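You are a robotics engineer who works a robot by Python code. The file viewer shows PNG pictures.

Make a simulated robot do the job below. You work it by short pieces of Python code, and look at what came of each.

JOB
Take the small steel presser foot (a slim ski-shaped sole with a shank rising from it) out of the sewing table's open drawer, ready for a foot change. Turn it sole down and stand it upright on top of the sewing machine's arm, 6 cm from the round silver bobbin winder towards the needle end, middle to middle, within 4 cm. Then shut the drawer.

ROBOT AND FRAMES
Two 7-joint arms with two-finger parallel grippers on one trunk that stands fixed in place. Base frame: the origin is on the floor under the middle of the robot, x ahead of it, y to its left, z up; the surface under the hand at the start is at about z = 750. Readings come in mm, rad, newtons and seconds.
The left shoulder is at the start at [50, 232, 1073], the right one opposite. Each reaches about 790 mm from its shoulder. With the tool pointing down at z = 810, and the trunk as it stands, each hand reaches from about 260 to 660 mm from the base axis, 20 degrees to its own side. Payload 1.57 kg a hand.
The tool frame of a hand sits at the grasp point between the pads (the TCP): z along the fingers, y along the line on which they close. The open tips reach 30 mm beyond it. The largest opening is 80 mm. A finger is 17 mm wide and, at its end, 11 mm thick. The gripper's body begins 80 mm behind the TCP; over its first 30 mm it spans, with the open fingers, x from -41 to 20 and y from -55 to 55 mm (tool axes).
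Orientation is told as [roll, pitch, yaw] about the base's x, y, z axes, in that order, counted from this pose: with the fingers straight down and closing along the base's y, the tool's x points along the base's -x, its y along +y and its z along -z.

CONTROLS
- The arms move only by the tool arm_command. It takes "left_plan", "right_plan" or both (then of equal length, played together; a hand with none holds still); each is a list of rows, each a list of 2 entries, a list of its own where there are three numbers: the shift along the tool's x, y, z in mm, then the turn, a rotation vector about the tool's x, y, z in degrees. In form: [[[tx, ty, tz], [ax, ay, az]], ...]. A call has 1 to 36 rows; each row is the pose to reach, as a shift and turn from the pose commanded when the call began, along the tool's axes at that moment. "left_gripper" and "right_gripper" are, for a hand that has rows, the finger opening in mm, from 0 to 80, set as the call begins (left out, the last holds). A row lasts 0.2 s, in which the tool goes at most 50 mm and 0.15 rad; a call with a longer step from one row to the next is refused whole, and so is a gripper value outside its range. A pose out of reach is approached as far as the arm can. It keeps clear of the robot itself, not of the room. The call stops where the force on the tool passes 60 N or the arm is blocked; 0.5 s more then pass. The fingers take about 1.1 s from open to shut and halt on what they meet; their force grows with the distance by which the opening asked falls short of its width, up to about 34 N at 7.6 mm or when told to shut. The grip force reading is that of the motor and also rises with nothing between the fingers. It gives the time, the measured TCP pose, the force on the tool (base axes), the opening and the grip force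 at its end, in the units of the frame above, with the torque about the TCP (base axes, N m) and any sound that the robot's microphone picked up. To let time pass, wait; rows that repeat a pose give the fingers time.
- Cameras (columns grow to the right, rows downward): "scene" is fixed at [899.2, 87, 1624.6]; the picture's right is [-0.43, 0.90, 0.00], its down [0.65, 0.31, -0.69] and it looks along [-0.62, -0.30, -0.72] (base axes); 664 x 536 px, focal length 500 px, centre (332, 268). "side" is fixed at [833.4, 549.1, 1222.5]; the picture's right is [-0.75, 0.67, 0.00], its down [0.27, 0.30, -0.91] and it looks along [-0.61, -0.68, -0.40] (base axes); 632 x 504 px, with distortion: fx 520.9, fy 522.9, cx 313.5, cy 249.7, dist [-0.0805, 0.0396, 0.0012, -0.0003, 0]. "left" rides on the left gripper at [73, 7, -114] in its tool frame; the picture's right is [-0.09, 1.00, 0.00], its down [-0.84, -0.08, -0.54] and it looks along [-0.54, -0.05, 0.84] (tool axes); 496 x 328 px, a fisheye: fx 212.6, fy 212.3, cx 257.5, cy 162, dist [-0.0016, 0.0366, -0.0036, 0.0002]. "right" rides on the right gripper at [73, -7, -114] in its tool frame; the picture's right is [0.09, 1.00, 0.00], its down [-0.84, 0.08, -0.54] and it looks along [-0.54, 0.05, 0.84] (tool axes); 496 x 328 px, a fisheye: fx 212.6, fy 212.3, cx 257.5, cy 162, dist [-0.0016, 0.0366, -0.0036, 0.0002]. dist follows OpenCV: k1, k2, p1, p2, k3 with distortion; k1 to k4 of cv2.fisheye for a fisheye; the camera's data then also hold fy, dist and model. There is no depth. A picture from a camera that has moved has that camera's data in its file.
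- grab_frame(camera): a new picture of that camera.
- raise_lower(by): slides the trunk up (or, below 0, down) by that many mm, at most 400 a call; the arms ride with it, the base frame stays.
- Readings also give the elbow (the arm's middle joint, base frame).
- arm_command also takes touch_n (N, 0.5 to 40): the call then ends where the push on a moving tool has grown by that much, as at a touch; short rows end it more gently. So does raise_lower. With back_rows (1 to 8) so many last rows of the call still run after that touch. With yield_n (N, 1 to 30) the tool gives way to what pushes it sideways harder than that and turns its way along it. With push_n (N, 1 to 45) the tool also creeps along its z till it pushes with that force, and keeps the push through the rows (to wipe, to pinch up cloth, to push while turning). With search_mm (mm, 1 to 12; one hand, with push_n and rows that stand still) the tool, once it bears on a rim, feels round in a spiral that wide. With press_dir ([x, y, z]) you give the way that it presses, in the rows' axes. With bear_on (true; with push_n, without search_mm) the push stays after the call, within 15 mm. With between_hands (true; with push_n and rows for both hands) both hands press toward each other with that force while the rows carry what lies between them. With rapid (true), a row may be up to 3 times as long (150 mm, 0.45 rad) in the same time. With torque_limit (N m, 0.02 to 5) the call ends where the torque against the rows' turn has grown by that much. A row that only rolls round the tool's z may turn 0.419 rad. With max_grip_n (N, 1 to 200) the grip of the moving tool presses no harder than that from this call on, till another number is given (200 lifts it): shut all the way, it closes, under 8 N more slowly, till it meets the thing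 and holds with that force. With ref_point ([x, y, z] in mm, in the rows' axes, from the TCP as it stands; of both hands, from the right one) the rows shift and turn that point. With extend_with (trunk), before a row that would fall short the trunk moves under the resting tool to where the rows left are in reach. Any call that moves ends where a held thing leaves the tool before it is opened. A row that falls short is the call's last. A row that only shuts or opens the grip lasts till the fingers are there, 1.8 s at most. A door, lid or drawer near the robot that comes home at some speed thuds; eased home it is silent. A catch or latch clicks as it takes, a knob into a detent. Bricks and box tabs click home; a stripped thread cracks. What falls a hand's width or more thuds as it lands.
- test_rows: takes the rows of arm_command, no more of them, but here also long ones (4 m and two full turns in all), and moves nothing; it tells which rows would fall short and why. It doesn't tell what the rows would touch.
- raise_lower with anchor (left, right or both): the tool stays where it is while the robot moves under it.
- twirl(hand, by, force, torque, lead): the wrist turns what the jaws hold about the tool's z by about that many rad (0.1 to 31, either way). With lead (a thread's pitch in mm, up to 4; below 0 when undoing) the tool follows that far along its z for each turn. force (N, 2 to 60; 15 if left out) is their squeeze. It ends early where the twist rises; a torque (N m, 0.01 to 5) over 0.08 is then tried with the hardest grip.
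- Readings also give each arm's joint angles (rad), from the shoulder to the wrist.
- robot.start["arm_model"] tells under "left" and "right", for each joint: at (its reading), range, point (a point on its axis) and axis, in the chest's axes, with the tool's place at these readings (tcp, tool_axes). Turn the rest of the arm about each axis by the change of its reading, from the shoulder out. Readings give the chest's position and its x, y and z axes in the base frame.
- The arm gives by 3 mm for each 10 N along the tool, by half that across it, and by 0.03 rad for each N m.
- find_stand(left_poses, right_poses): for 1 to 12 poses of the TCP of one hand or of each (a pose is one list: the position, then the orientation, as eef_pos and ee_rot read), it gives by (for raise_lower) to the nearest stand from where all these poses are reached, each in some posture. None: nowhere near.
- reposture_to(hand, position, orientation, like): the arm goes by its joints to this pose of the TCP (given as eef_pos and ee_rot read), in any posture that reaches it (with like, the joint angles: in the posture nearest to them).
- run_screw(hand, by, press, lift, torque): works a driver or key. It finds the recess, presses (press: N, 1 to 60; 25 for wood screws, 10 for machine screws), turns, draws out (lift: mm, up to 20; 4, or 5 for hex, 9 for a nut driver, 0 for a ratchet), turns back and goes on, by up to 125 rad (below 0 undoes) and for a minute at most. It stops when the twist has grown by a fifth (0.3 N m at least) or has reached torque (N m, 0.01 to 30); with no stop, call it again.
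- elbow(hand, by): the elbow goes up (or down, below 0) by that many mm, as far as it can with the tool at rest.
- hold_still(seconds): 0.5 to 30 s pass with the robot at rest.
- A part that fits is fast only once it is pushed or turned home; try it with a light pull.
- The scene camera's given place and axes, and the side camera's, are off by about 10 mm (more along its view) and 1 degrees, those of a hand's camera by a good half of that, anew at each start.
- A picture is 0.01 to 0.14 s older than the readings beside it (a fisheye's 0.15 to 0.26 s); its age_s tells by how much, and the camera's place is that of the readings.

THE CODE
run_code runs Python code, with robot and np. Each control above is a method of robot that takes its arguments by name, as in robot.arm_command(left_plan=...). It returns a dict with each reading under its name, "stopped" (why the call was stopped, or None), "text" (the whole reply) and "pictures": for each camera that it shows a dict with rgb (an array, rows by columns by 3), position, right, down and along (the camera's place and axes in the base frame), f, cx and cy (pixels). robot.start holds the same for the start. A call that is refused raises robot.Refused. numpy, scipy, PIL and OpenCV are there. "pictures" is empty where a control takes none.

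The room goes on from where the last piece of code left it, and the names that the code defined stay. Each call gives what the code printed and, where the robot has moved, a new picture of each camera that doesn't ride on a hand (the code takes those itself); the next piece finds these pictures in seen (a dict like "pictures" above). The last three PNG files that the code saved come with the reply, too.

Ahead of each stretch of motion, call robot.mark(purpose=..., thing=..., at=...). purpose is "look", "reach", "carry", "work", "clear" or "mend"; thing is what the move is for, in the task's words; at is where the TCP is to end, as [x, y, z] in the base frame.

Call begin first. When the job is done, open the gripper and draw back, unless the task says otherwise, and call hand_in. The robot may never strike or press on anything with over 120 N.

Request:
begin()

```text
The code runs in /workdir/runs/start0.
time: 0.0
left_eef_pos: [457.4, 93.9, 1180.0]
left_ee_rot: [0.0, 0.001, 0.002]
left_force: [0.5, -0.5, 0.0]
left_ft_torque: [-0.02, -0.03, 0.02]
left_gripper_width: 79.9
left_gripper_force: 0.1
left_joint angles: [2.267, 0.199, -1.649, 0.937, -1.026, 2.011, -2.306]
left_elbow: [275.1, 271.3, 1260.4]
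right_eef_pos: [461.6, -279.7, 1150.3]
right_ee_rot: [-0.001, -0.001, 0.001]
right_force: [-0.5, -0.5, 0.1]
right_ft_torque: [0.04, -0.01, 0.02]
right_gripper_width: 79.9
right_gripper_force: 0.0
right_joint angles: [2.295, 0.667, -1.778, 1.182, -1.127, 2.011, -2.585]
right_elbow: [235.9, -398.7, 1229.8]
trunk travel left (down, up): [-241.0, 201.0]
chest position: [0.3, 0.2, 1072.8]
chest axes: [[1.0, 0.0002, 0.0], [-0.0002, 1.0, 0.0], [0.0, 0.0, 1.0]]
at 0 s; pictures: scene, side
```

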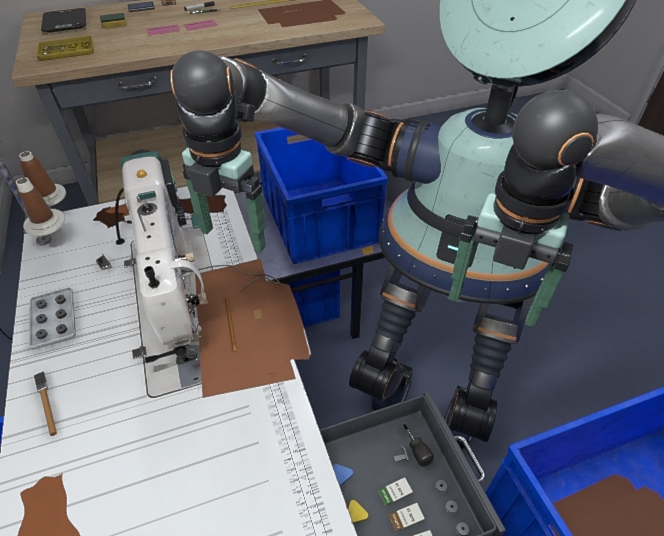

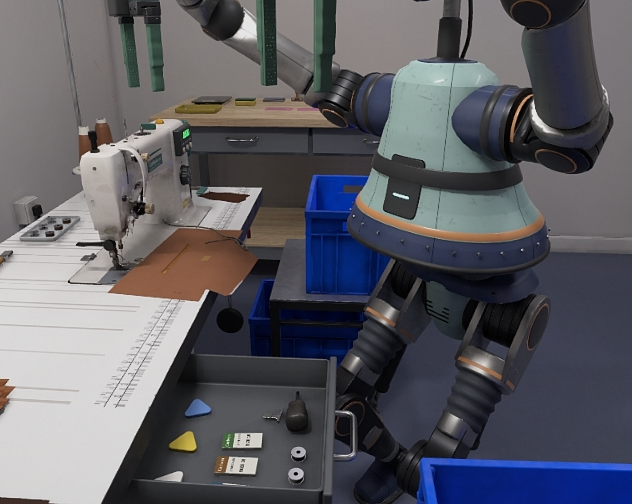

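```python
from PIL import Image
import cv2
print(robot.start.keys())
P=robot.start['pictures']
for k,v in P.items(): print(k,{a:b for a,b in v.items() if a!='rgb'})
def crop(p,box,s,name):
    im=Image.fromarray(np.asarray(p['rgb']).astype(np.uint8)).crop(box)
    im=im.resize((im.width*s,im.height*s),Image.BICUBIC); im.save(name)
crop(P['scene'],(320,385,520,536),5,'a.png')
crop(P['side'],(160,345,370,504),5,'b.png')
r=robot.grab_frame(camera='left')
print(r.keys())
pl=r['pictures']['left']
print({a:b for a,b in pl.items() if a!='rgb'})
crop(pl,(0,0,496,328),2,'c.png')
print(robot.start['arm_model'])
```

```text
dict_keys(['stopped', 'text', 'time', 'left_eef_pos', 'left_ee_rot', 'left_force', 'left_ft_torque', 'left_gripper_width', 'left_gripper_force', 'left_joint angles', 'left_elbow', 'right_eef_pos', 'right_ee_rot', 'right_force', 'right_ft_torque', 'right_gripper_width', 'right_gripper_force', 'right_joint angles', 'right_elbow', 'trunk travel left (down, up)', 'chest position', 'chest axes', 'pictures', 'arm_model'])
scene {'position': array([ 899.2,   87. , 1624.6]), 'right': array([-0.4337,  0.9011,  0.    ]), 'down': array([ 0.6525,  0.3141, -0.6897]), 'along': array([-0.6214, -0.2991, -0.7241]), 'f': 500.4, 'cx': 332.0, 'cy': 268.0, 'age_s': 0.052}
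right {'position': array([ 388.7, -285.2, 1264.8]), 'right': array([-0.0925,  0.9957,  0.0014]), 'down': array([0.837 , 0.077 , 0.5417]), 'along': array([ 0.5393,  0.0512, -0.8405]), 'f': 212.6, 'cx': 257.5, 'cy': 162.0, 'fy': 212.3, 'dist': array([-0.0016,  0.0366, -0.0036,  0.0002]), 'model': 'fisheye', 'age_s': 0.182}
left {'position': array([ 385.8,  100.6, 1295.7]), 'right': array([9.090e-02, 9.958e-01, 3.000e-04]), 'down': array([ 0.8368, -0.0765,  0.5421]), 'along': array([ 0.5399, -0.049 , -0.8403]), 'f': 212.6, 'cx': 257.5, 'cy': 162.0, 'fy': 212.3, 'dist': array([-0.0016,  0.0366, -0.0036,  0.0002]), 'model': 'fisheye', 'age_s': 0.219}
side {'position': array([ 833.4,  549.1, 1222.5]), 'right': array([-0.7465,  0.6654,  0.    ]), 'down': array([ 0.2685,  0.3013, -0.9149]), 'along': array([-0.6088, -0.683 , -0.4036]), 'f': 520.9, 'cx': 313.5, 'cy': 249.7, 'fy': 522.9, 'dist': array([-0.0805,  0.0396,  0.0012, -0.0003,  0.    ]), 'model': 'radial', 'age_s': 0.044}
dict_keys(['stopped', 'text', 'taken', 'pictures'])
{'position': array([ 385.8,  100.6, 1295.7]), 'right': array([9.090e-02, 9.958e-01, 3.000e-04]), 'down': array([ 0.8368, -0.0765,  0.5421]), 'along': array([ 0.5399, -0.049 , -0.8403]), 'f': 212.6, 'cx': 257.5, 'cy': 162.0, 'fy': 212.3, 'dist': array([-0.0016,  0.0366, -0.0036,  0.0002]), 'model': 'fisheye', 'age_s': 0.219}
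{'left': {'at': [2.26753, 0.19844, -1.64916, 0.93794, -1.02695, 2.00992, -2.30488], 'range': [[-1.15192, 2.96706], [-0.40143, 2.56563], [-2.56563, 2.56563], [0.03491, 2.51327], [-2.86234, 2.86234], [-2.00713, 2.00713], [-3.00197, 3.00197]], 'point': [[50.0, 167.7, 0.0], [50.0, 232.1, 0.0], [116.4, 249.5, 55.6], [275.5, 270.6, 186.6], [340.6, 224.1, 234.7], [458.2, 94.0, 317.2], [458.1, 94.0, 262.2]], 'axis': [[0.0, -1.0, 0.0], [-0.6417, 0.0, 0.767], [-0.7519, -0.1972, -0.6291], [0.6278, 0.0768, -0.7745], [-0.6068, 0.6715, -0.4253], [0.742, 0.6704, -0.0002], [0.0, 0.0002, 1.0]], 'slides': [False, False, False, False, False, False, False], 'tcp': [458.1, 93.9, 107.2], 'tool_axes': [[-1.0, -0.0007, 0.0], [-0.0007, 1.0, -0.0002], [0.0, -0.0002, -1.0]]}, 'right': {'at': [2.29424, 0.66672, -1.77762, 1.18194, -1.12801, 2.00992, -2.58571], 'range': [[-1.15192, 2.96706], [-0.40143, 2.56563], [-2.56563, 2.56563], [0.03491, 2.51327], [-2.86234, 2.86234], [-2.00713, 2.00713], [-3.00197, 3.00197]], 'point': [[50.0, -167.7, 0.0], [50.0, -232.1, 0.0], [102.0, -286.7, 46.0], [235.2, -398.8, 158.1], [311.8, -372.6, 204.7], [460.8, -280.1, 287.2], [460.8, -280.1, 232.2]], 'axis': [[0.0, -1.0, 0.0], [0.662, 0.0, -0.7495], [0.589, -0.6184, 0.5202], [-0.5527, 0.1614, 0.8176], [0.7689, 0.4771, 0.4256], [-0.5273, 0.8497, -0.0001], [0.0004, 0.0002, -1.0]], 'slides': [False, False, False, False, False, False, False], 'tcp': [460.9, -280.1, 77.2], 'tool_axes': [[-1.0, 0.0005, -0.0004], [0.0005, 1.0, 0.0002], [0.0004, 0.0002, -1.0]]}}
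at 0 s; pictures: a.png, b.png, c.png
```

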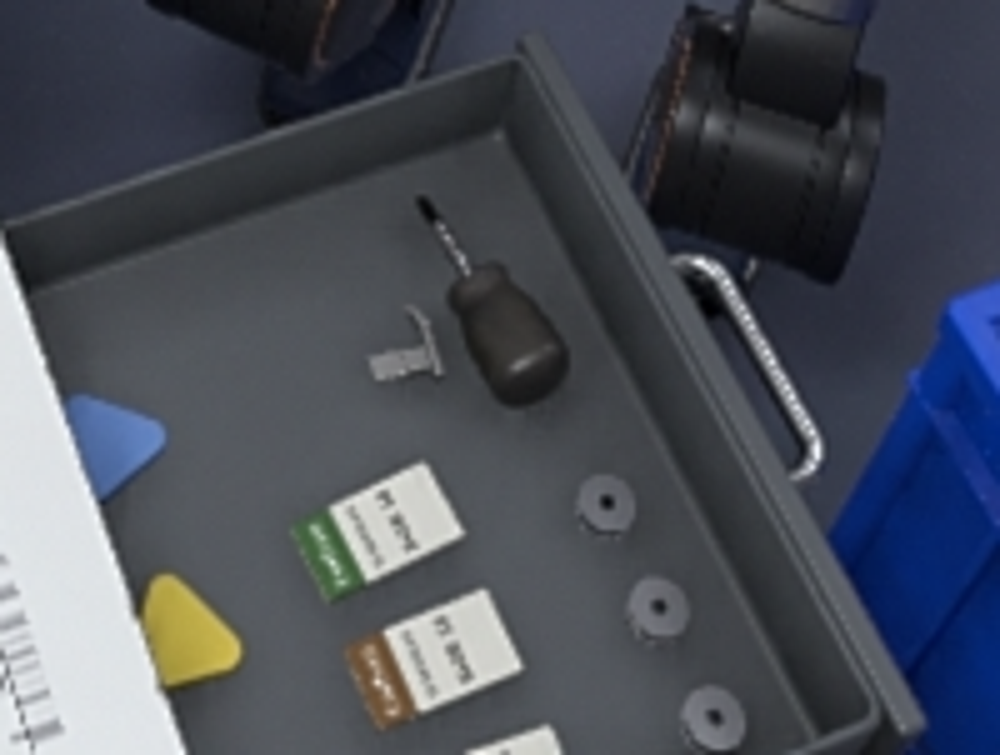

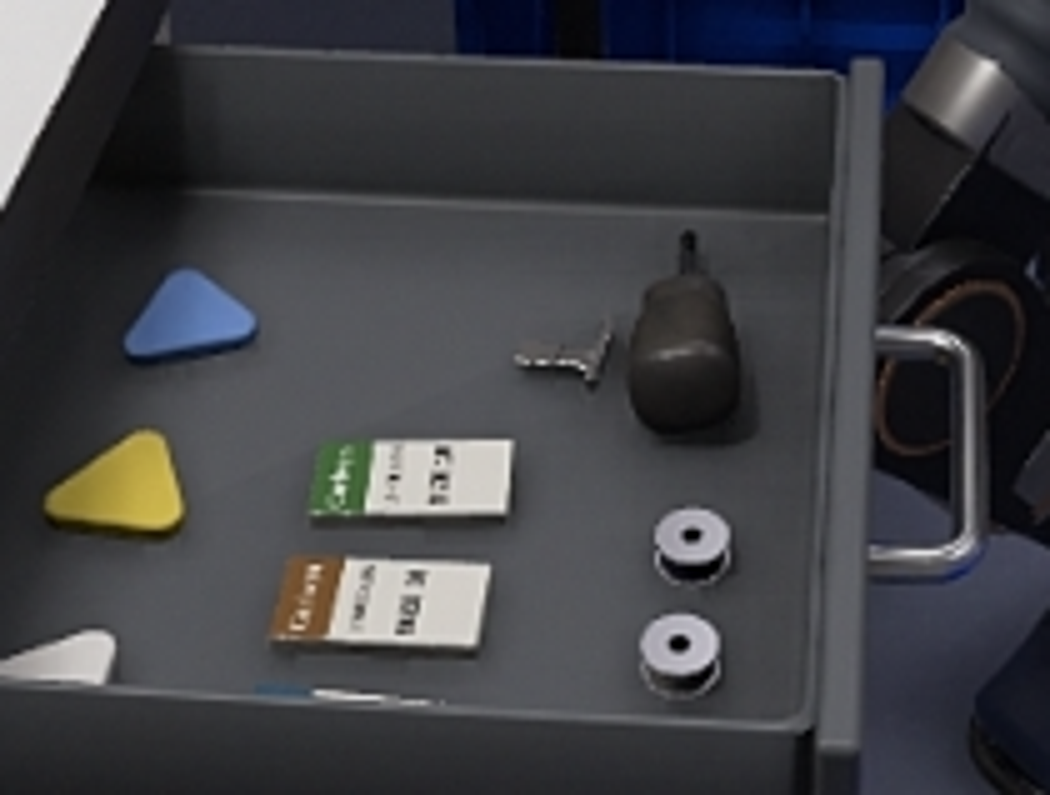

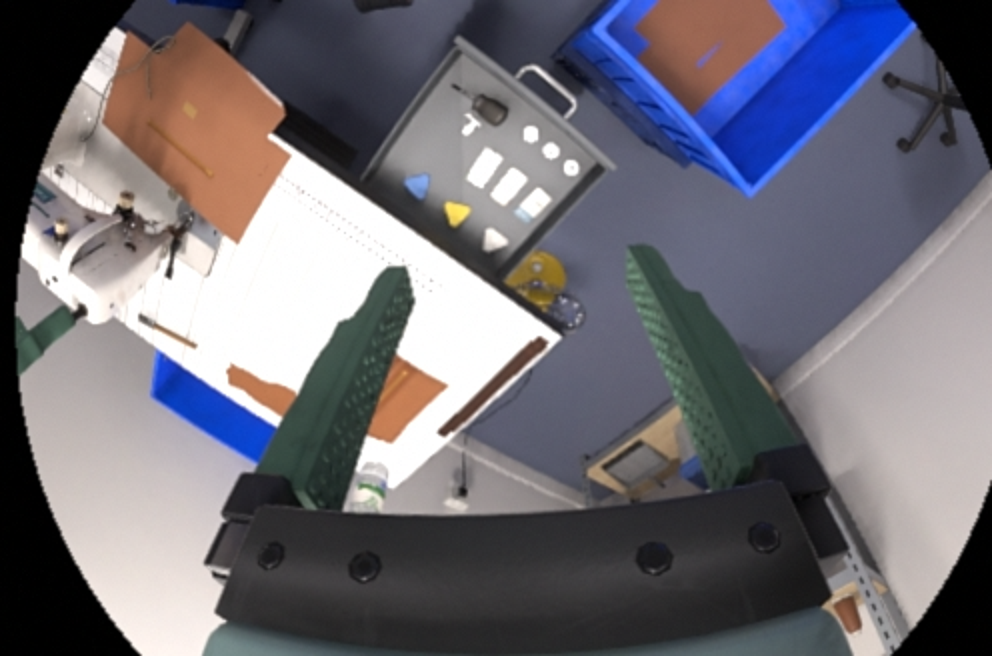

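```python
crop(P['scene'],(90,140,250,400),4,'a.png')
crop(P['side'],(60,100,220,290),5,'b.png')
crop(P['right'],(0,0,496,328),2,'c.png')
```

```text
at 0 s; pictures: a.png, b.png, c.png
```

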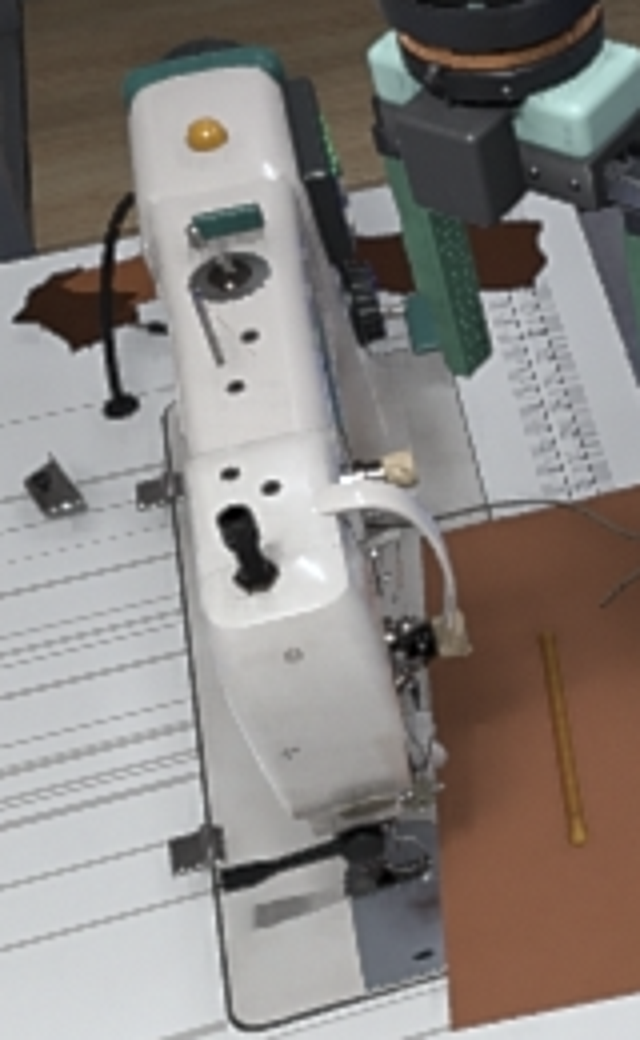

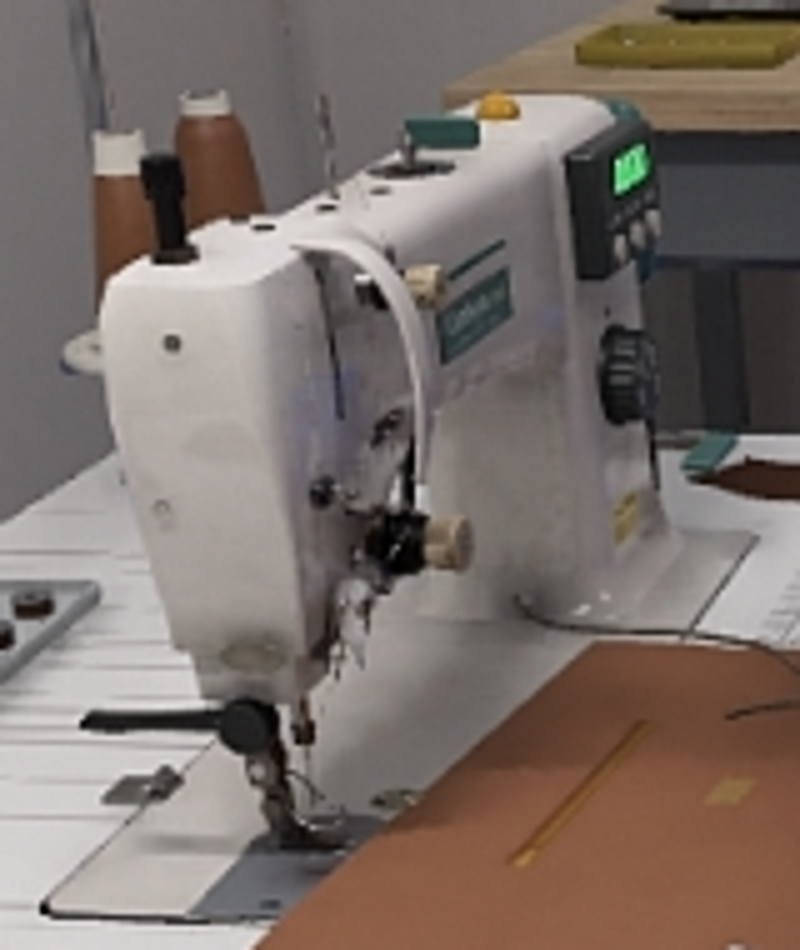

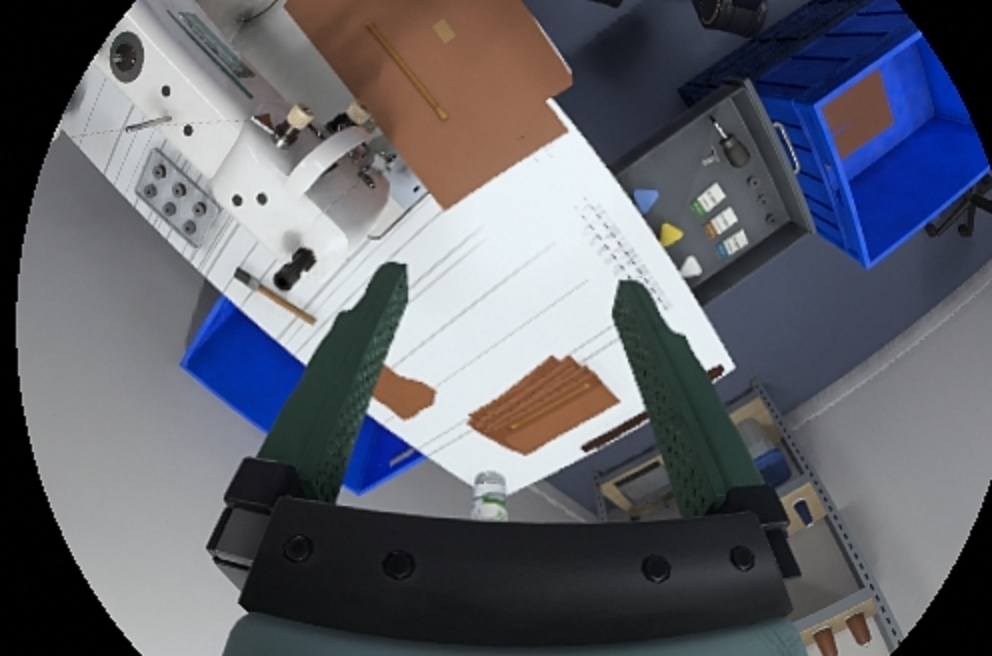

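```python
from scipy.spatial.transform import Rotation as Rot
from scipy.optimize import least_squares
def K(p): return np.array([[p['f'],0,p['cx']],[0,p.get('fy',p['f']),p['cy']],[0,0,1.]])
def Rc(p):
    R=np.stack([p['right'],p['down'],p['along']],1).astype(float)
    u,s,vt=np.linalg.svd(R); return u@vt
def undist(p,uv):
    uv=np.array(uv,float).reshape(-1,1,2)
    m=p.get('model')
    if m=='fisheye': x=cv2.fisheye.undistortPoints(uv,K(p),np.array(p['dist'],float))
    elif m=='radial': x=cv2.undistortPoints(uv,K(p),np.array(p['dist'],float))
    else: x=cv2.undistortPoints(uv,K(p),np.zeros(5))
    return x.reshape(-1,2)
def ray(p,uv):
    x=undist(p,uv)[0]; d=Rc(p)@np.array([x[0],x[1],1.]); return np.array(p['position'],float),d/np.linalg.norm(d)
def proj(p,X):
    X=np.array(X,float).reshape(-1,3); c=(X-np.array(p['position']))@Rc(p)
    m=p.get('model')
    if m=='fisheye':
        r=np.hypot(c[:,0],c[:,1]); th=np.arctan2(r,c[:,2]); k=p['dist']
        td=th*(1+k[0]*th**2+k[1]*th**4+k[2]*th**6+k[3]*th**8)
        x=c[:,:2]*(td/np.maximum(r,1e-9))[:,None]
    else:
        x=c[:,:2]/c[:,2:3]
        if m=='radial':
            k1,k2,p1,p2,k3=p['dist']; r2=(x**2).sum(1); f=1+k1*r2+k2*r2**2+k3*r2**3
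            x=np.stack([x[:,0]*f+2*p1*x[:,0]*x[:,1]+p2*(r2+2*x[:,0]**2),x[:,1]*f+p1*(r2+2*x[:,1]**2)+2*p2*x[:,0]*x[:,1]],1)
    return np.stack([x[:,0]*p['f']+p['cx'],x[:,1]*p.get('fy',p['f'])+p['cy']],1)
def tri(obs):
    A=np.zeros((3,3));b=np.zeros(3)
    for p,uv in obs:
        o,d=ray(p,uv);M=np.eye(3)-np.outer(d,d);A+=M;b+=M@o
    X=np.linalg.solve(A,b)
    return X,[np.round(proj(p,X)[0]-np.array(uv),1) for p,uv in obs]
def onz(p,uv,z):
    o,d=ray(p,uv); return o+d*(z-o[2])/d[2]
np.set_printoptions(precision=1,suppress=True)
S,D,L,R_=P['scene'],P['side'],P['left'],P['right']
def c(box,s,x,y): return (box[0]+x/s-0.5,box[1]+y/s-0.5)
sa=lambda x,y:c((320,385),5,x,y); sb=lambda x,y:c((160,345),5,x,y); h=lambda x,y:c((0,0),2,x,y)
ma=lambda x,y:c((90,140),4,x,y); mb=lambda x,y:c((60,100),5,x,y)
obs={
'bob1':[(S,sa(606,502)),(D,sb(692,535)),(L,h(531,134)),(R_,h(754,182))],
'bob2':[(S,sa(658,607)),(D,sb(680,643)),(L,h(551,151)),(R_,h(762,199))],
'shank_top':[(S,sa(371,367)),(D,sb(517,355)),(L,h(464,133)),(R_,h(703,163))],
'heel':[(S,sa(439,376)),(D,sb(593,385)),(L,h(479,126))],
'sd_tip':[(S,sa(421,199)),(D,sb(688,234)),(L,h(453,86)),(R_,h(712,117))],
'front_r':[(S,sa(532,38)),(D,sb(867,62)),(L,h(458,37)),(R_,h(748,80))],
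'front_l':[(S,sa(915,728)),(D,sb(838,748)),(L,h(616,167)),(R_,h(812,230))],
'blue':[(D,sb(190,320)),(L,h(418,185))],
'yellow':[(S,sa(187,635)),(D,sb(125,490)),(L,h(457,213)),(R_,h(670,235))],
'winder':[(S,ma(230,275)),(D,mb(412,169)),(R_,h(125,55))],
'hole1':[(S,ma(250,336)),(D,mb(379,190)),(R_,h(165.5,90.5))],
'hole2':[(S,ma(236,386)),(D,mb(326,208)),(R_,h(188,130))],
'hole3':[(S,ma(231,473)),(D,mb(239,220)),(R_,h(237,200))],
'hole4':[(S,ma(271,487)),(D,mb(264,227)),(R_,h(262,199))],
'pin_top':[(S,ma(198,292)),(D,mb(323,95)),(R_,h(127,129))],
'pin_base':[(S,ma(222,364)),(D,mb(333,197)),(R_,h(171,119))],
'knob_top':[(S,ma(235,517)),(D,mb(161,158)),(R_,h(285,280))],
'orange':[(S,ma(206,134)),(D,mb(497,108))],
}
for k,o in obs.items():
    X,e=tri(o); print(k,X,e)
```

```text
bob1 [475.3 113.3 645.3] [array([-1.1, -5.7]), array([-0.1,  6. ]), array([-0.6,  2.4]), array([ 1.3, -0.5])]
bob2 [502.7 141.1 642.6] [array([-1.8, -6.4]), array([0.2, 7. ]), array([-0.8,  1.8]), array([1.4, 0.2])]
shank_top [464.2  14.  642. ] [array([-0.4, -5. ]), array([0.2, 4.6]), array([-0.3,  2.4]), array([ 0.9, -0.6])]
heel [454.6  40.3 642.8] [array([ 0. , -5.6]), array([-0.1,  4.1]), array([0.4, 1.9])]
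sd_tip [390.2   8.8 648.1] [array([ 0.2, -4.9]), array([-0.6,  4. ]), array([0.1, 2.4]), array([ 0.7, -0.8])]
front_r [325.7  29.4 697.1] [array([ 0.3, -5.7]), array([0.2, 4.5]), array([-0.2,  3.4]), array([ 0.8, -0.7])]
front_l [523.5 228.5 692.2] [array([-2.7, -6.6]), array([1.2, 8.5]), array([-1.5,  2.1]), array([2. , 0.1])]
blue [530.7 -68.5 648.6] [array([2.1, 0.6]), array([-0.6,  0.9])]
yellow [590.  -13.2 644.6] [array([-1.4, -5.8]), array([-0.2,  5.3]), array([-0.1,  2. ]), array([ 1. , -0.4])]
winder [ 351.9 -582.5  989. ] [array([ 2. , -4.8]), array([-2.9,  2.3]), array([1.6, 0.8])]
hole1 [ 385.3 -541.8  990.2] [array([ 2.1, -4.8]), array([-2.9,  2.5]), array([1.3, 0.8])]
hole2 [ 417.  -523.9  990.2] [array([ 2.1, -4.6]), array([-3. ,  2.4]), array([1.2, 0.6])]
hole3 [ 470.7 -478.6 1000.3] [array([ 2.2, -4.8]), array([-3.1,  2.7]), array([1. , 0.7])]
hole4 [ 470.  -456.1 1000.9] [array([ 2.5, -4.9]), array([-3.5,  2.8]), array([0.9, 0.7])]
pin_top [ 405.9 -540.7 1034. ] [array([ 2.2, -5.1]), array([-3.4,  2.3]), array([2. , 0.3])]
pin_base [ 407.3 -539.7  990.6] [array([ 2.3, -4.8]), array([-3.1,  2.6]), array([1.1, 0.8])]
knob_top [ 515.1 -425.4 1037.8] [array([ 2.9, -5. ]), array([-3.4,  3.2]), array([0.3, 1.3])]
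orange [ 273.7 -658.3  997.2] [array([ 3.1, -3.3]), array([-3.4,  2. ])]
at 0 s; pictures: none, as the robot has not moved
```

```python
crop(P['scene'],(170,140,280,270),7,'a.png')
crop(P['side'],(100,0,350,110),5,'b.png')
crop(P['scene'],(435,200,585,340),6,'c.png')
```

```text
at 0 s; pictures: a.png, b.png, c.png
```

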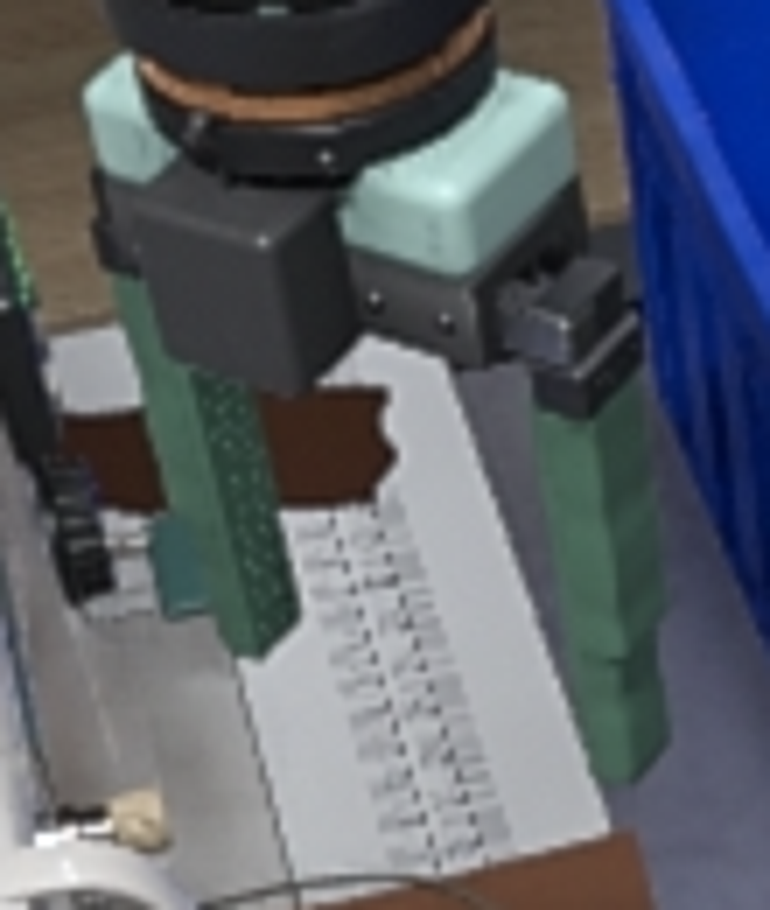

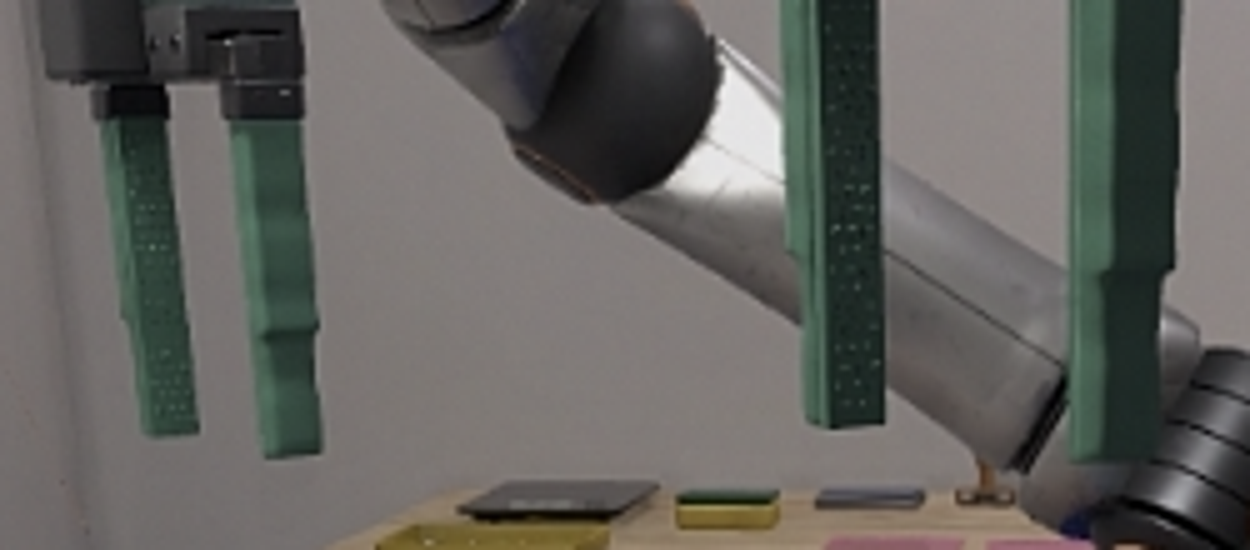

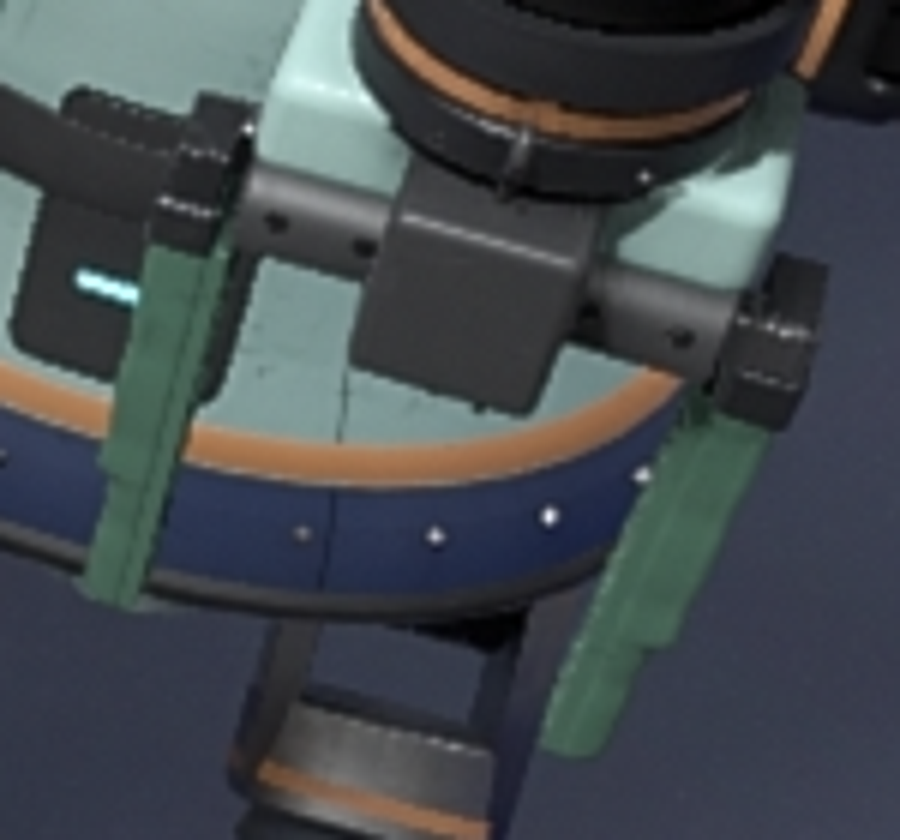

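```python
crop(P['right'],(160,115,350,185),7,'a.png')
crop(P['left'],(160,110,360,180),7,'b.png')
crop(P['scene'],(385,435,425,470),20,'c.png')
R0=np.diag([-1.,1,-1])
def Rtool(rpy): return Rot.from_euler('xyz',rpy).as_matrix()@R0
def rpy_of(R): return Rot.from_matrix(R@R0.T).as_euler('xyz')
st=robot.start
for hnd in ['right','left']:
    p=np.array(st[hnd+'_eef_pos']);R=Rtool(st[hnd+'_ee_rot'])
    for y in(-40,40):
        for x in (8.5,-8.5):
            print(hnd,x,y,proj(P[hnd],p+R@[x,y,30]))
    print(R.T@(P[hnd]['position']-p))
```

```text
right 8.5 -40 [[203.4 126.1]]
right -8.5 -40 [[204.  145.9]]
right 8.5 40 [[308.6 134.7]]
right -8.5 40 [[304.3 153.7]]
[  72.8   -5.5 -114.6]
left 8.5 -40 [[204.3 132.7]]
left -8.5 -40 [[208.7 151.6]]
left 8.5 40 [[309.2 123.7]]
left -8.5 40 [[308.7 143.5]]
[  71.7    6.8 -115.6]
at 0 s; pictures: a.png, b.png, c.png
```

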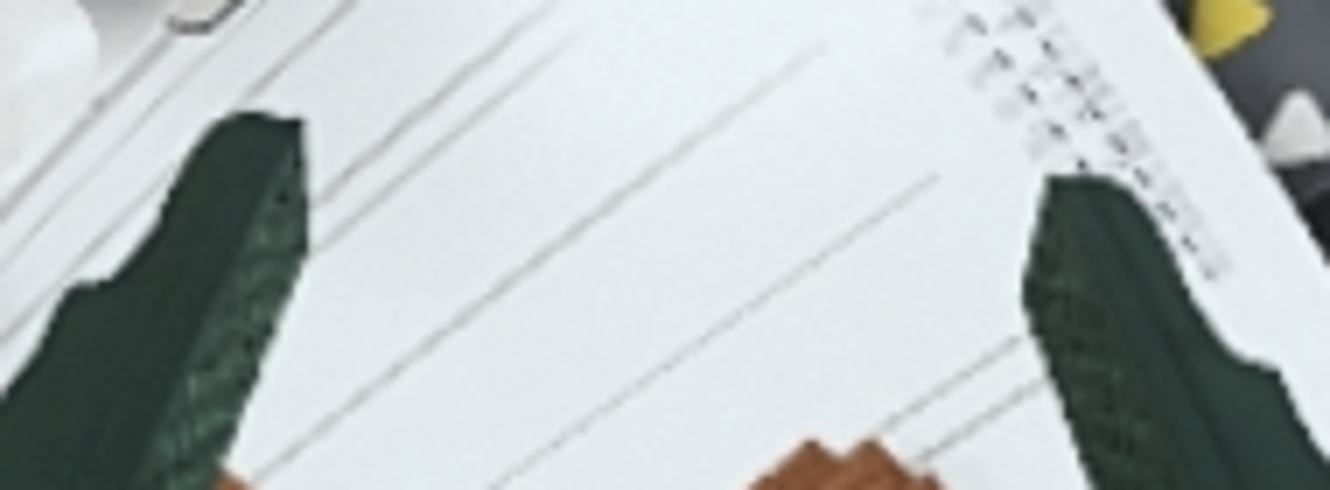

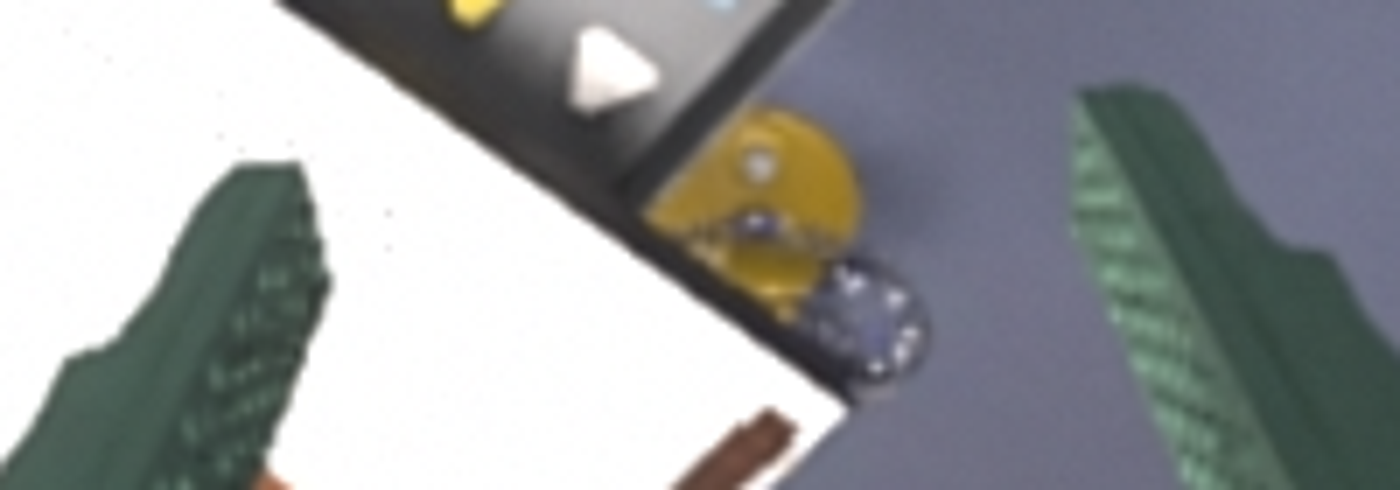

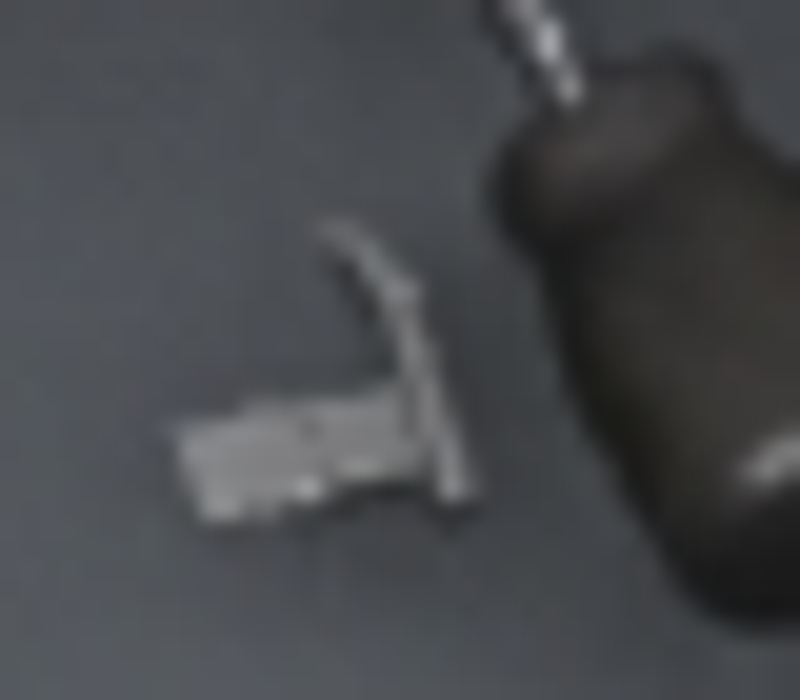

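```python
for k in P: P[k]['name']=k
def tp(hnd,v,r=st): return np.array(r[hnd+'_eef_pos'])+Rtool(r[hnd+'_ee_rot'])@np.array(v,float)
fa=lambda x,y:c((170,140),7,x,y); fb=lambda x,y:c((100,0),5,x,y); fc=lambda x,y:c((435,200),6,x,y)
ra=lambda x,y:c((160,115),7,x,y); la=lambda x,y:c((160,110),7,x,y)
w=8.0
known=[(S,fa(258,660),tp('right',[-w,-40,30])),(S,fa(301,615),tp('right',[w,-40,30])),(S,fa(597,778),tp('right',[-w,40,30])),
(D,fb(157,436),tp('right',[-w,-40,30])),(D,fb(200,433),tp('right',[w,-40,30])),(D,fb(264,457),tp('right',[-w,40,30])),
(D,fb(833,428),tp('left',[-w,-40,30])),(D,fb(886,423),tp('left',[w,-40,30])),(D,fb(1071,460),tp('left',[-w,40,30])),
(S,fc(136,610),tp('left',[-w,-40,30])),(S,fc(543,750),tp('left',[-w,40,30])),
(R_,ra(303,120),tp('right',[w,-40,30])),(R_,ra(308,245),tp('right',[-w,-40,30])),(R_,ra(1046,177),tp('right',[w,40,30])),(R_,ra(1022,298),tp('right',[-w,40,30])),
(L,la(301,163),tp('left',[w,-40,30])),(L,la(331,283),tp('left',[-w,-40,30])),(L,la(1074,92),tp('left',[w,40,30])),(L,la(1068,220),tp('left',[-w,40,30]))]
names=['scene','side','left','right']
CORR={n:np.zeros(6) for n in names}
def fix(p,cc=None):
    cc=CORR[p['name']] if cc is None else cc
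    R=Rc(p); q=dict(p); q['position']=np.array(p['position'])+R@cc[:3]
    R2=R@Rot.from_rotvec(np.radians(cc[3:])).as_matrix()
    q['right'],q['down'],q['along']=R2[:,0],R2[:,1],R2[:,2]; return q
def BA(obs,known,extra=None):
    ks=list(obs); X0=np.array([tri([(fix(p),uv) for p,uv in obs[k]])[0] for k in ks])
    def res(v):
        cs={n:v[6*i:6*i+6] for i,n in enumerate(names)}; X=v[24:].reshape(-1,3); out=[]; cache={}
        def F(p):
            if id(p) not in cache: cache[id(p)]=fix(p,cs[p['name']])
            return cache[id(p)]
        for k,x in zip(ks,X):
            for p,uv in obs[k]: out+=list((proj(F(p),x)[0]-uv)/0.5)
        for p,uv,x in known: out+=list((proj(F(p),x)[0]-uv)/0.8)
        for n in names:
            s=1 if n in('scene','side') else .6
            out+=list(cs[n]/(s*np.array([7,7,12,.7,.7,.7])))
        if extra: out+=list(extra(dict(zip(ks,X))))
        return np.array(out)
    sol=least_squares(res,np.concatenate([CORR[n] for n in names]+[X0.ravel()]),loss='soft_l1')
    for i,n in enumerate(names): CORR[n]=sol.x[6*i:6*i+6]; print(n,np.round(CORR[n],2).tolist())
    X=dict(zip(ks,sol.x[24:].reshape(-1,3)))
    for k in ks: print(k,X[k],[np.round(proj(fix(p),X[k])[0]-uv,1).tolist() for p,uv in obs[k]])
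    print([np.round(proj(fix(p),x)[0]-uv,1).tolist() for p,uv,x in known])
    return X
X=BA(obs,known)
```

```text
scene [2.77, -3.78, 13.04, 0.39, 0.19, 0.26]
side [0.58, 9.71, 4.07, 0.45, -0.02, -0.38]
left [-0.61, -0.55, 8.24, -0.24, -0.01, 0.05]
right [-2.93, -3.74, 0.39, -0.12, 0.94, 0.38]
bob1 [473.  114.3 654. ] [[0.1, -0.1], [-0.1, 0.1], [-0.0, 0.0], [0.1, -0.1]]
bob2 [500.4 142.  652.7] [[-0.2, -0.5], [-0.1, 0.3], [0.1, -0.2], [0.4, 0.7]]
shank_top [462.1  16.2 649.8] [[0.1, 0.8], [0.2, -0.3], [-0.2, 0.2], [-0.2, -0.2]]
heel [452.   40.9 648. ] [[0.0, 0.1], [-0.2, -0.1], [0.3, -0.7]]
sd_tip [388.7  11.1 655.8] [[0.5, 0.3], [-0.4, -0.2], [0.1, -0.2], [-0.3, -0.3]]
front_r [325.9  30.8 704.9] [[0.3, -0.8], [0.1, 0.2], [-0.3, 0.5], [-0.1, 0.2]]
front_l [521.6 227.8 702. ] [[-0.6, -0.3], [0.3, 0.2], [-0.2, 0.5], [0.6, 0.6]]
blue [532.7 -64.9 650. ] [[-0.0, -0.0], [0.0, -0.0]]
yellow [585.8 -10.1 651.8] [[-0.5, 1.0], [0.3, -0.3], [0.2, 0.0], [0.1, -0.4]]
winder [ 349.8 -573.8  991.6] [[0.1, 0.1], [-0.1, -0.0], [-0.0, -0.0]]
hole1 [ 382.2 -534.7  992.2] [[-0.0, -0.0], [0.1, 0.0], [0.0, 0.0]]
hole2 [ 413.3 -517.6  991.8] [[-0.1, 0.2], [0.1, -0.2], [-0.0, -0.1]]
hole3 [ 465.8 -474.  1000.9] [[-0.2, 0.1], [0.3, -0.1], [0.0, 0.0]]
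hole4 [ 465.1 -452.  1001.4] [[0.0, 0.0], [-0.1, -0.1], [0.0, -0.1]]
pin_top [ 402.7 -534.  1035.3] [[-0.2, -0.2], [-0.2, -0.1], [0.4, -0.2]]
pin_base [ 403.7 -533.   992.2] [[0.2, 0.0], [0.0, 0.1], [-0.2, 0.1]]
knob_top [ 509.5 -422.6 1037.3] [[0.2, 0.1], [0.4, 0.2], [-0.4, 0.5]]
orange [ 268.3 -654.9  999. ] [[0.1, -0.2], [-0.2, 0.1]]
[[0.2, 0.0], [0.3, -0.0], [-1.9, -0.8], [-0.3, 0.1], [0.1, -0.1], [-0.6, -0.2], [0.1, 0.1], [0.6, 0.1], [-1.0, -0.1], [0.8, 0.6], [-0.2, -0.5], [0.5, -0.3], [0.4, 0.4], [-0.1, -0.4], [-0.9, -0.0], [-0.0, -1.1], [0.2, 0.5], [-0.2, -0.5], [0.1, 0.9]]
at 0 s; pictures: none, as the robot has not moved
```

```python
ft=lambda x,y:c((385,435),20,x,y)
for n,uv in dict(toe=(330,228),bend=(403,290),heel=(456,495),topF=(180,435),topB=(208,518),botF=(400,390),botB=(420,470),midF=(260,405),midB=(315,498),sd1=(495,185),sd2=(560,350),sd3=(680,580)).items():
    print(n,onz(fix(S),ft(*uv),648 if not n.startswith('sd') else 656))
def top(p,cx,cy,z,half,s,name,ang=0):
    n=int(2*half*s); g=(np.arange(n)+.5)/s-half
    A,B=np.meshgrid(g,g)
    e1=np.array([np.cos(ang),np.sin(ang),0]); e2=np.array([np.sin(ang),-np.cos(ang),0])
    Xs=np.array([cx,cy,z])+A.reshape(-1,1)*e1+B.reshape(-1,1)*e2
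    uv=proj(fix(p),Xs).astype(np.float32).reshape(n,n,2)
    im=cv2.remap(np.asarray(p['rgb']).astype(np.uint8),uv[...,0],uv[...,1],cv2.INTER_CUBIC)
    if name: Image.fromarray(im).save(name)
    return im
a45=np.radians(45)
top(R_,349.8+42.4,-573.8+42.4,991,100,4,'a.png',a45)
top(S,349.8+42.4,-573.8+42.4,991,100,4,'b.png',a45)
top(L,480,60,750,300,1.5,'c.png',a45)
print('table edge',[onz(fix(S),uv,750) for uv in [(298,365),(321,431),(357,535),(236,193)]])
print('handle',tri([(fix(S),sa(708,264)),(fix(D),sb(962,345)),(fix(L),h(532,66))]),tri([(fix(S),sa(813,455)),(fix(D),sb(966,556)),(fix(L),h(575,104))]))
```

```text
toe [430.6  20.  648. ]
bend [433.5  28.8 648. ]
heel [451.   40.5 648. ]
topF [457.   13.9 648. ]
topB [463.6  19.3 648. ]
botF [443.3  32.  648. ]
botB [450.1  36.5 648. ]
midF [450.7  20.  648. ]
midB [457.2  28.1 648. ]
sd1 [423.1  33.9 656. ]
sd2 [436.4  45.3 656. ]
sd3 [453.2  63.3 656. ]
table edge [array([ 407.7, -220.3,  750. ]), array([ 514.8, -115.4,  750. ]), array([647.2,  13.8, 750. ]), array([ -18.8, -645.9,  750. ])]
handle (array([373.3, 123.3, 672. ]), [array([ 0.2, -0.4]), array([-0.2,  0.3]), array([-0. ,  0.1])]) (array([429.9, 179.8, 667.7]), [array([0.2, 0.6]), array([-0.9, -0.4]), array([ 0.1, -0.5])])
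at 0 s; pictures: a.png, b.png, c.png
```

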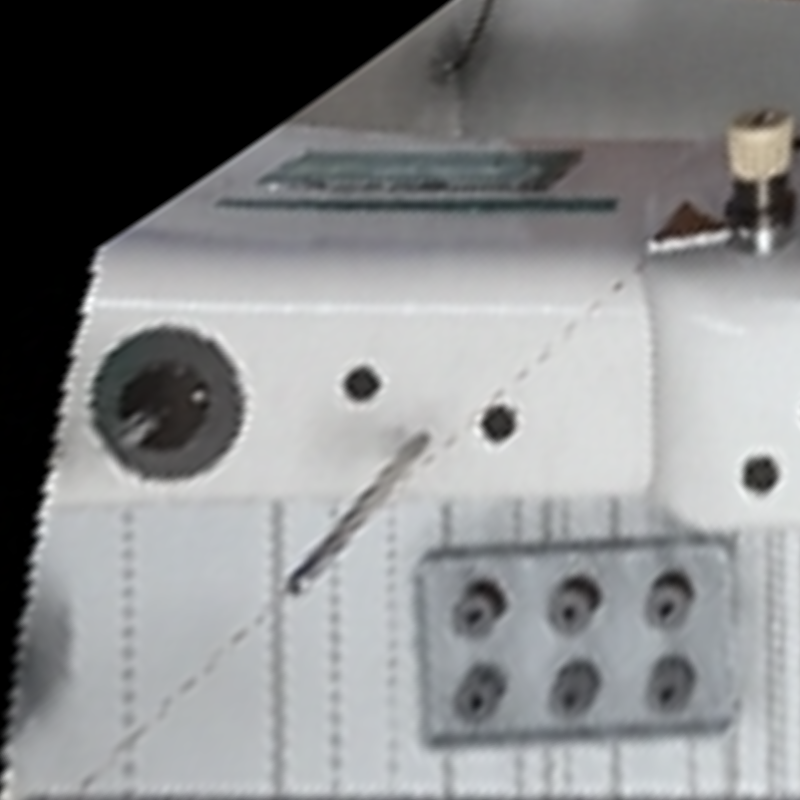

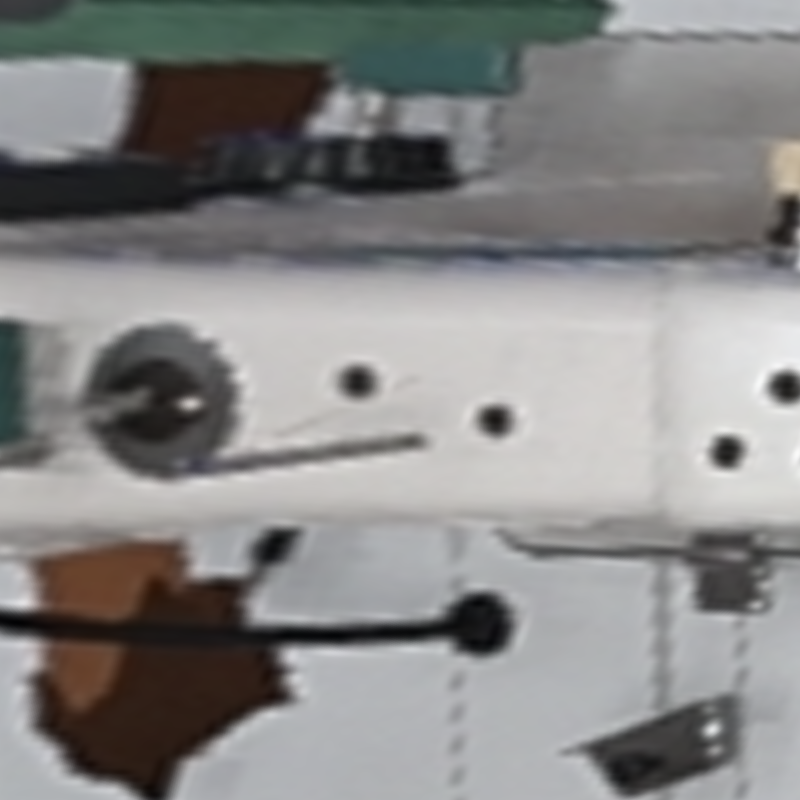

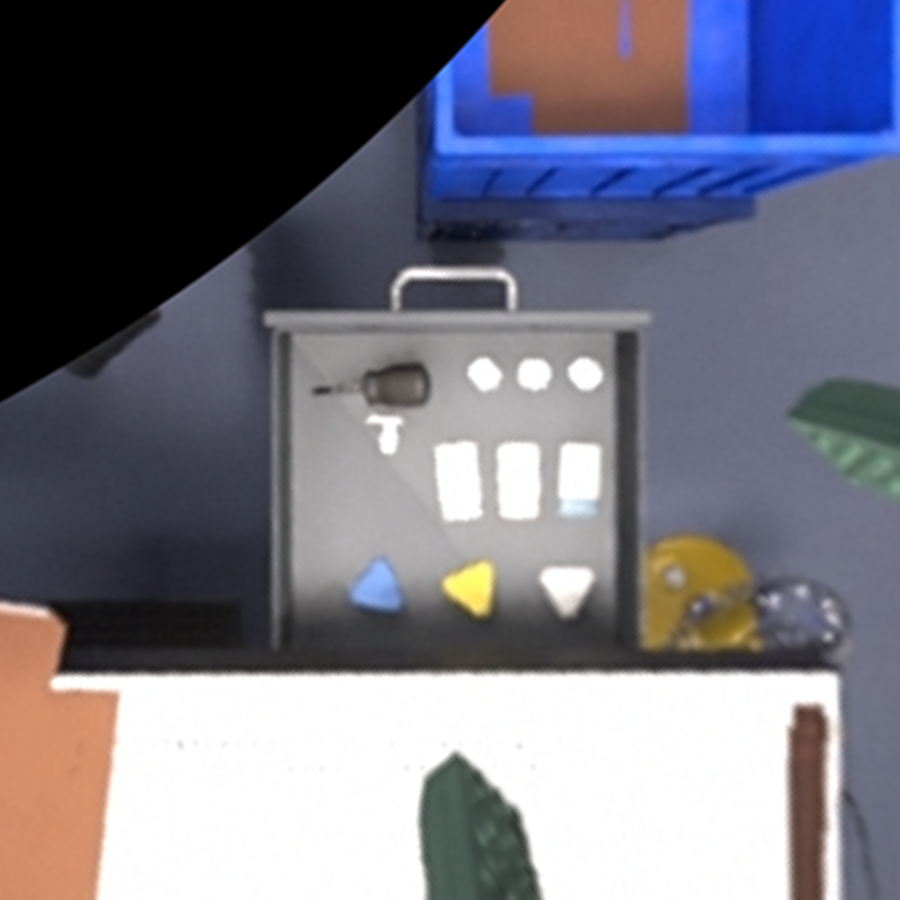

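```python
from scipy.spatial.transform import Slerp
from scipy.interpolate import CubicSpline, PchipInterpolator
CMD={h_:(np.array(st[h_+'_eef_pos'],float),Rtool(st[h_+'_ee_rot'])) for h_ in('left','right')}
def rows_of(hand,poses):
    p0,Ra=CMD[hand]
    return [[(Ra.T@(p-p0)).tolist(),np.degrees(Rot.from_matrix(Ra.T@R).as_rotvec()).tolist()] for p,R in poses]
def RT(pitch,yaw,roll=0): return Rtool(np.radians([roll,pitch,yaw]))
EA=np.array([np.cos(np.radians(44.8)),np.sin(np.radians(44.8)),0]); EC=np.array([EA[1],-EA[0],0]); EZ=np.array([0,0,1.])
yaw=-54; u=np.array([np.cos(np.radians(yaw)),np.sin(np.radians(yaw)),0])
Rg=RT(30,yaw)
A=np.array([457.8,20,643.5])
pg=A-Rg@np.array([-8.5,0,30])
pre=pg-Rg[:,2]*55
Rp=RT(-60,-45.2)
W=X['winder']
Ap=W+EA*69+EC*(-6)+EZ*21
pp=Ap-Rp@np.array([-8.5,0,30])
print(pg,pre,pp)
t=robot.test_rows(right_plan=rows_of('right',[(pre,Rg),(pg,Rg),(pg+EZ*150,Rg),(np.array([400,-250,1000.]),RT(-20,-50)),(pp-EC*80+EZ*40,Rp),(pp,Rp)]))
print(t['text'])
print(robot.find_stand(right_poses=[list(pg)+list(rpy_of(Rg)),list(pp)+list(rpy_of(Rp))])['text'])
print('crate',tri([(fix(S),(511,445)),(fix(D),(421,459)),(fix(L),h(588,27)),(fix(R_),h(797,103))]))
```

```text
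[462.3  13.8 673.7] [478.5  -8.4 721.4] [ 373.2 -499.4 1020.3]
right hand would fall short: row 5, 6 (row 5: joint 4 at its end (1 is at the shoulder); short by 63.0 mm and 0.209 rad; another posture of the arm reaches the last pose; with extend_with the robot looks for a place from which the rows are in reach)
by: -200.0
crate (array([314.1, 214.4, 600.4]), [array([-6. ,  0.7]), array([-1.8,  4.1]), array([-0.4,  0.1]), array([ 4.5, -1.6])])
at 0 s; pictures: scene, side
```

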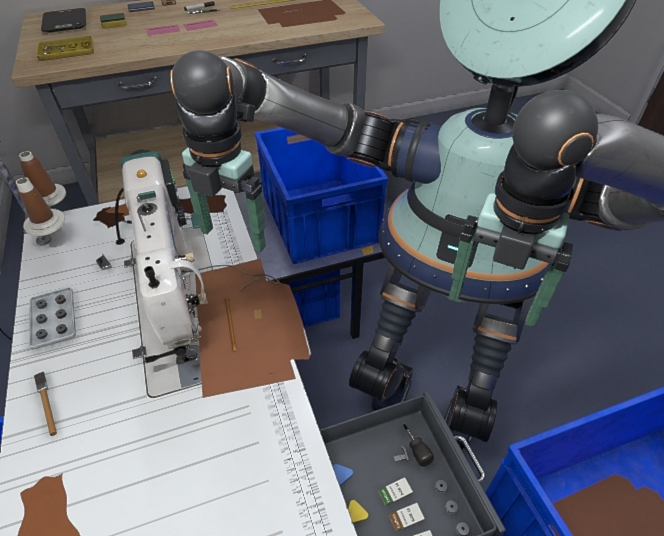

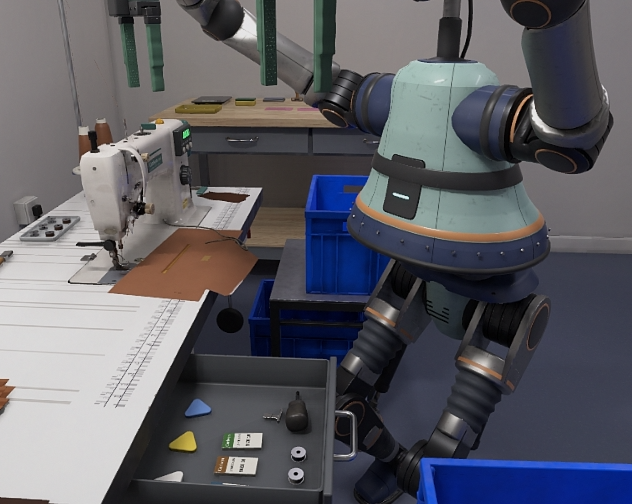

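```python
for yw in(-45.2,-55,-65,-30):
  for t_ in (30,):
    Rp=RT(t_-90,yw); pp=Ap-Rp@np.array([-8.5,0,30])
    t=robot.test_rows(right_plan=rows_of('right',[(pre,Rg),(pg,Rg),(pg+EZ*150,Rg),(np.array([420,-220,1030.]),RT(-10,-50)),(np.array([380,-400,1090.]),RT(-40,yw)),(pp-EC*20+EZ*50,Rp),(pp,Rp)]))
    print(yw,t['text'],t.keys())
```

```text
-45.2 every row is in reach dict_keys(['stopped', 'text', 'every row is in reach', 'pictures'])
-55 every row is in reach dict_keys(['stopped', 'text', 'every row is in reach', 'pictures'])
-65 every row is in reach dict_keys(['stopped', 'text', 'every row is in reach', 'pictures'])
-30 every row is in reach dict_keys(['stopped', 'text', 'every row is in reach', 'pictures'])
at 0 s; pictures: scene, side
```

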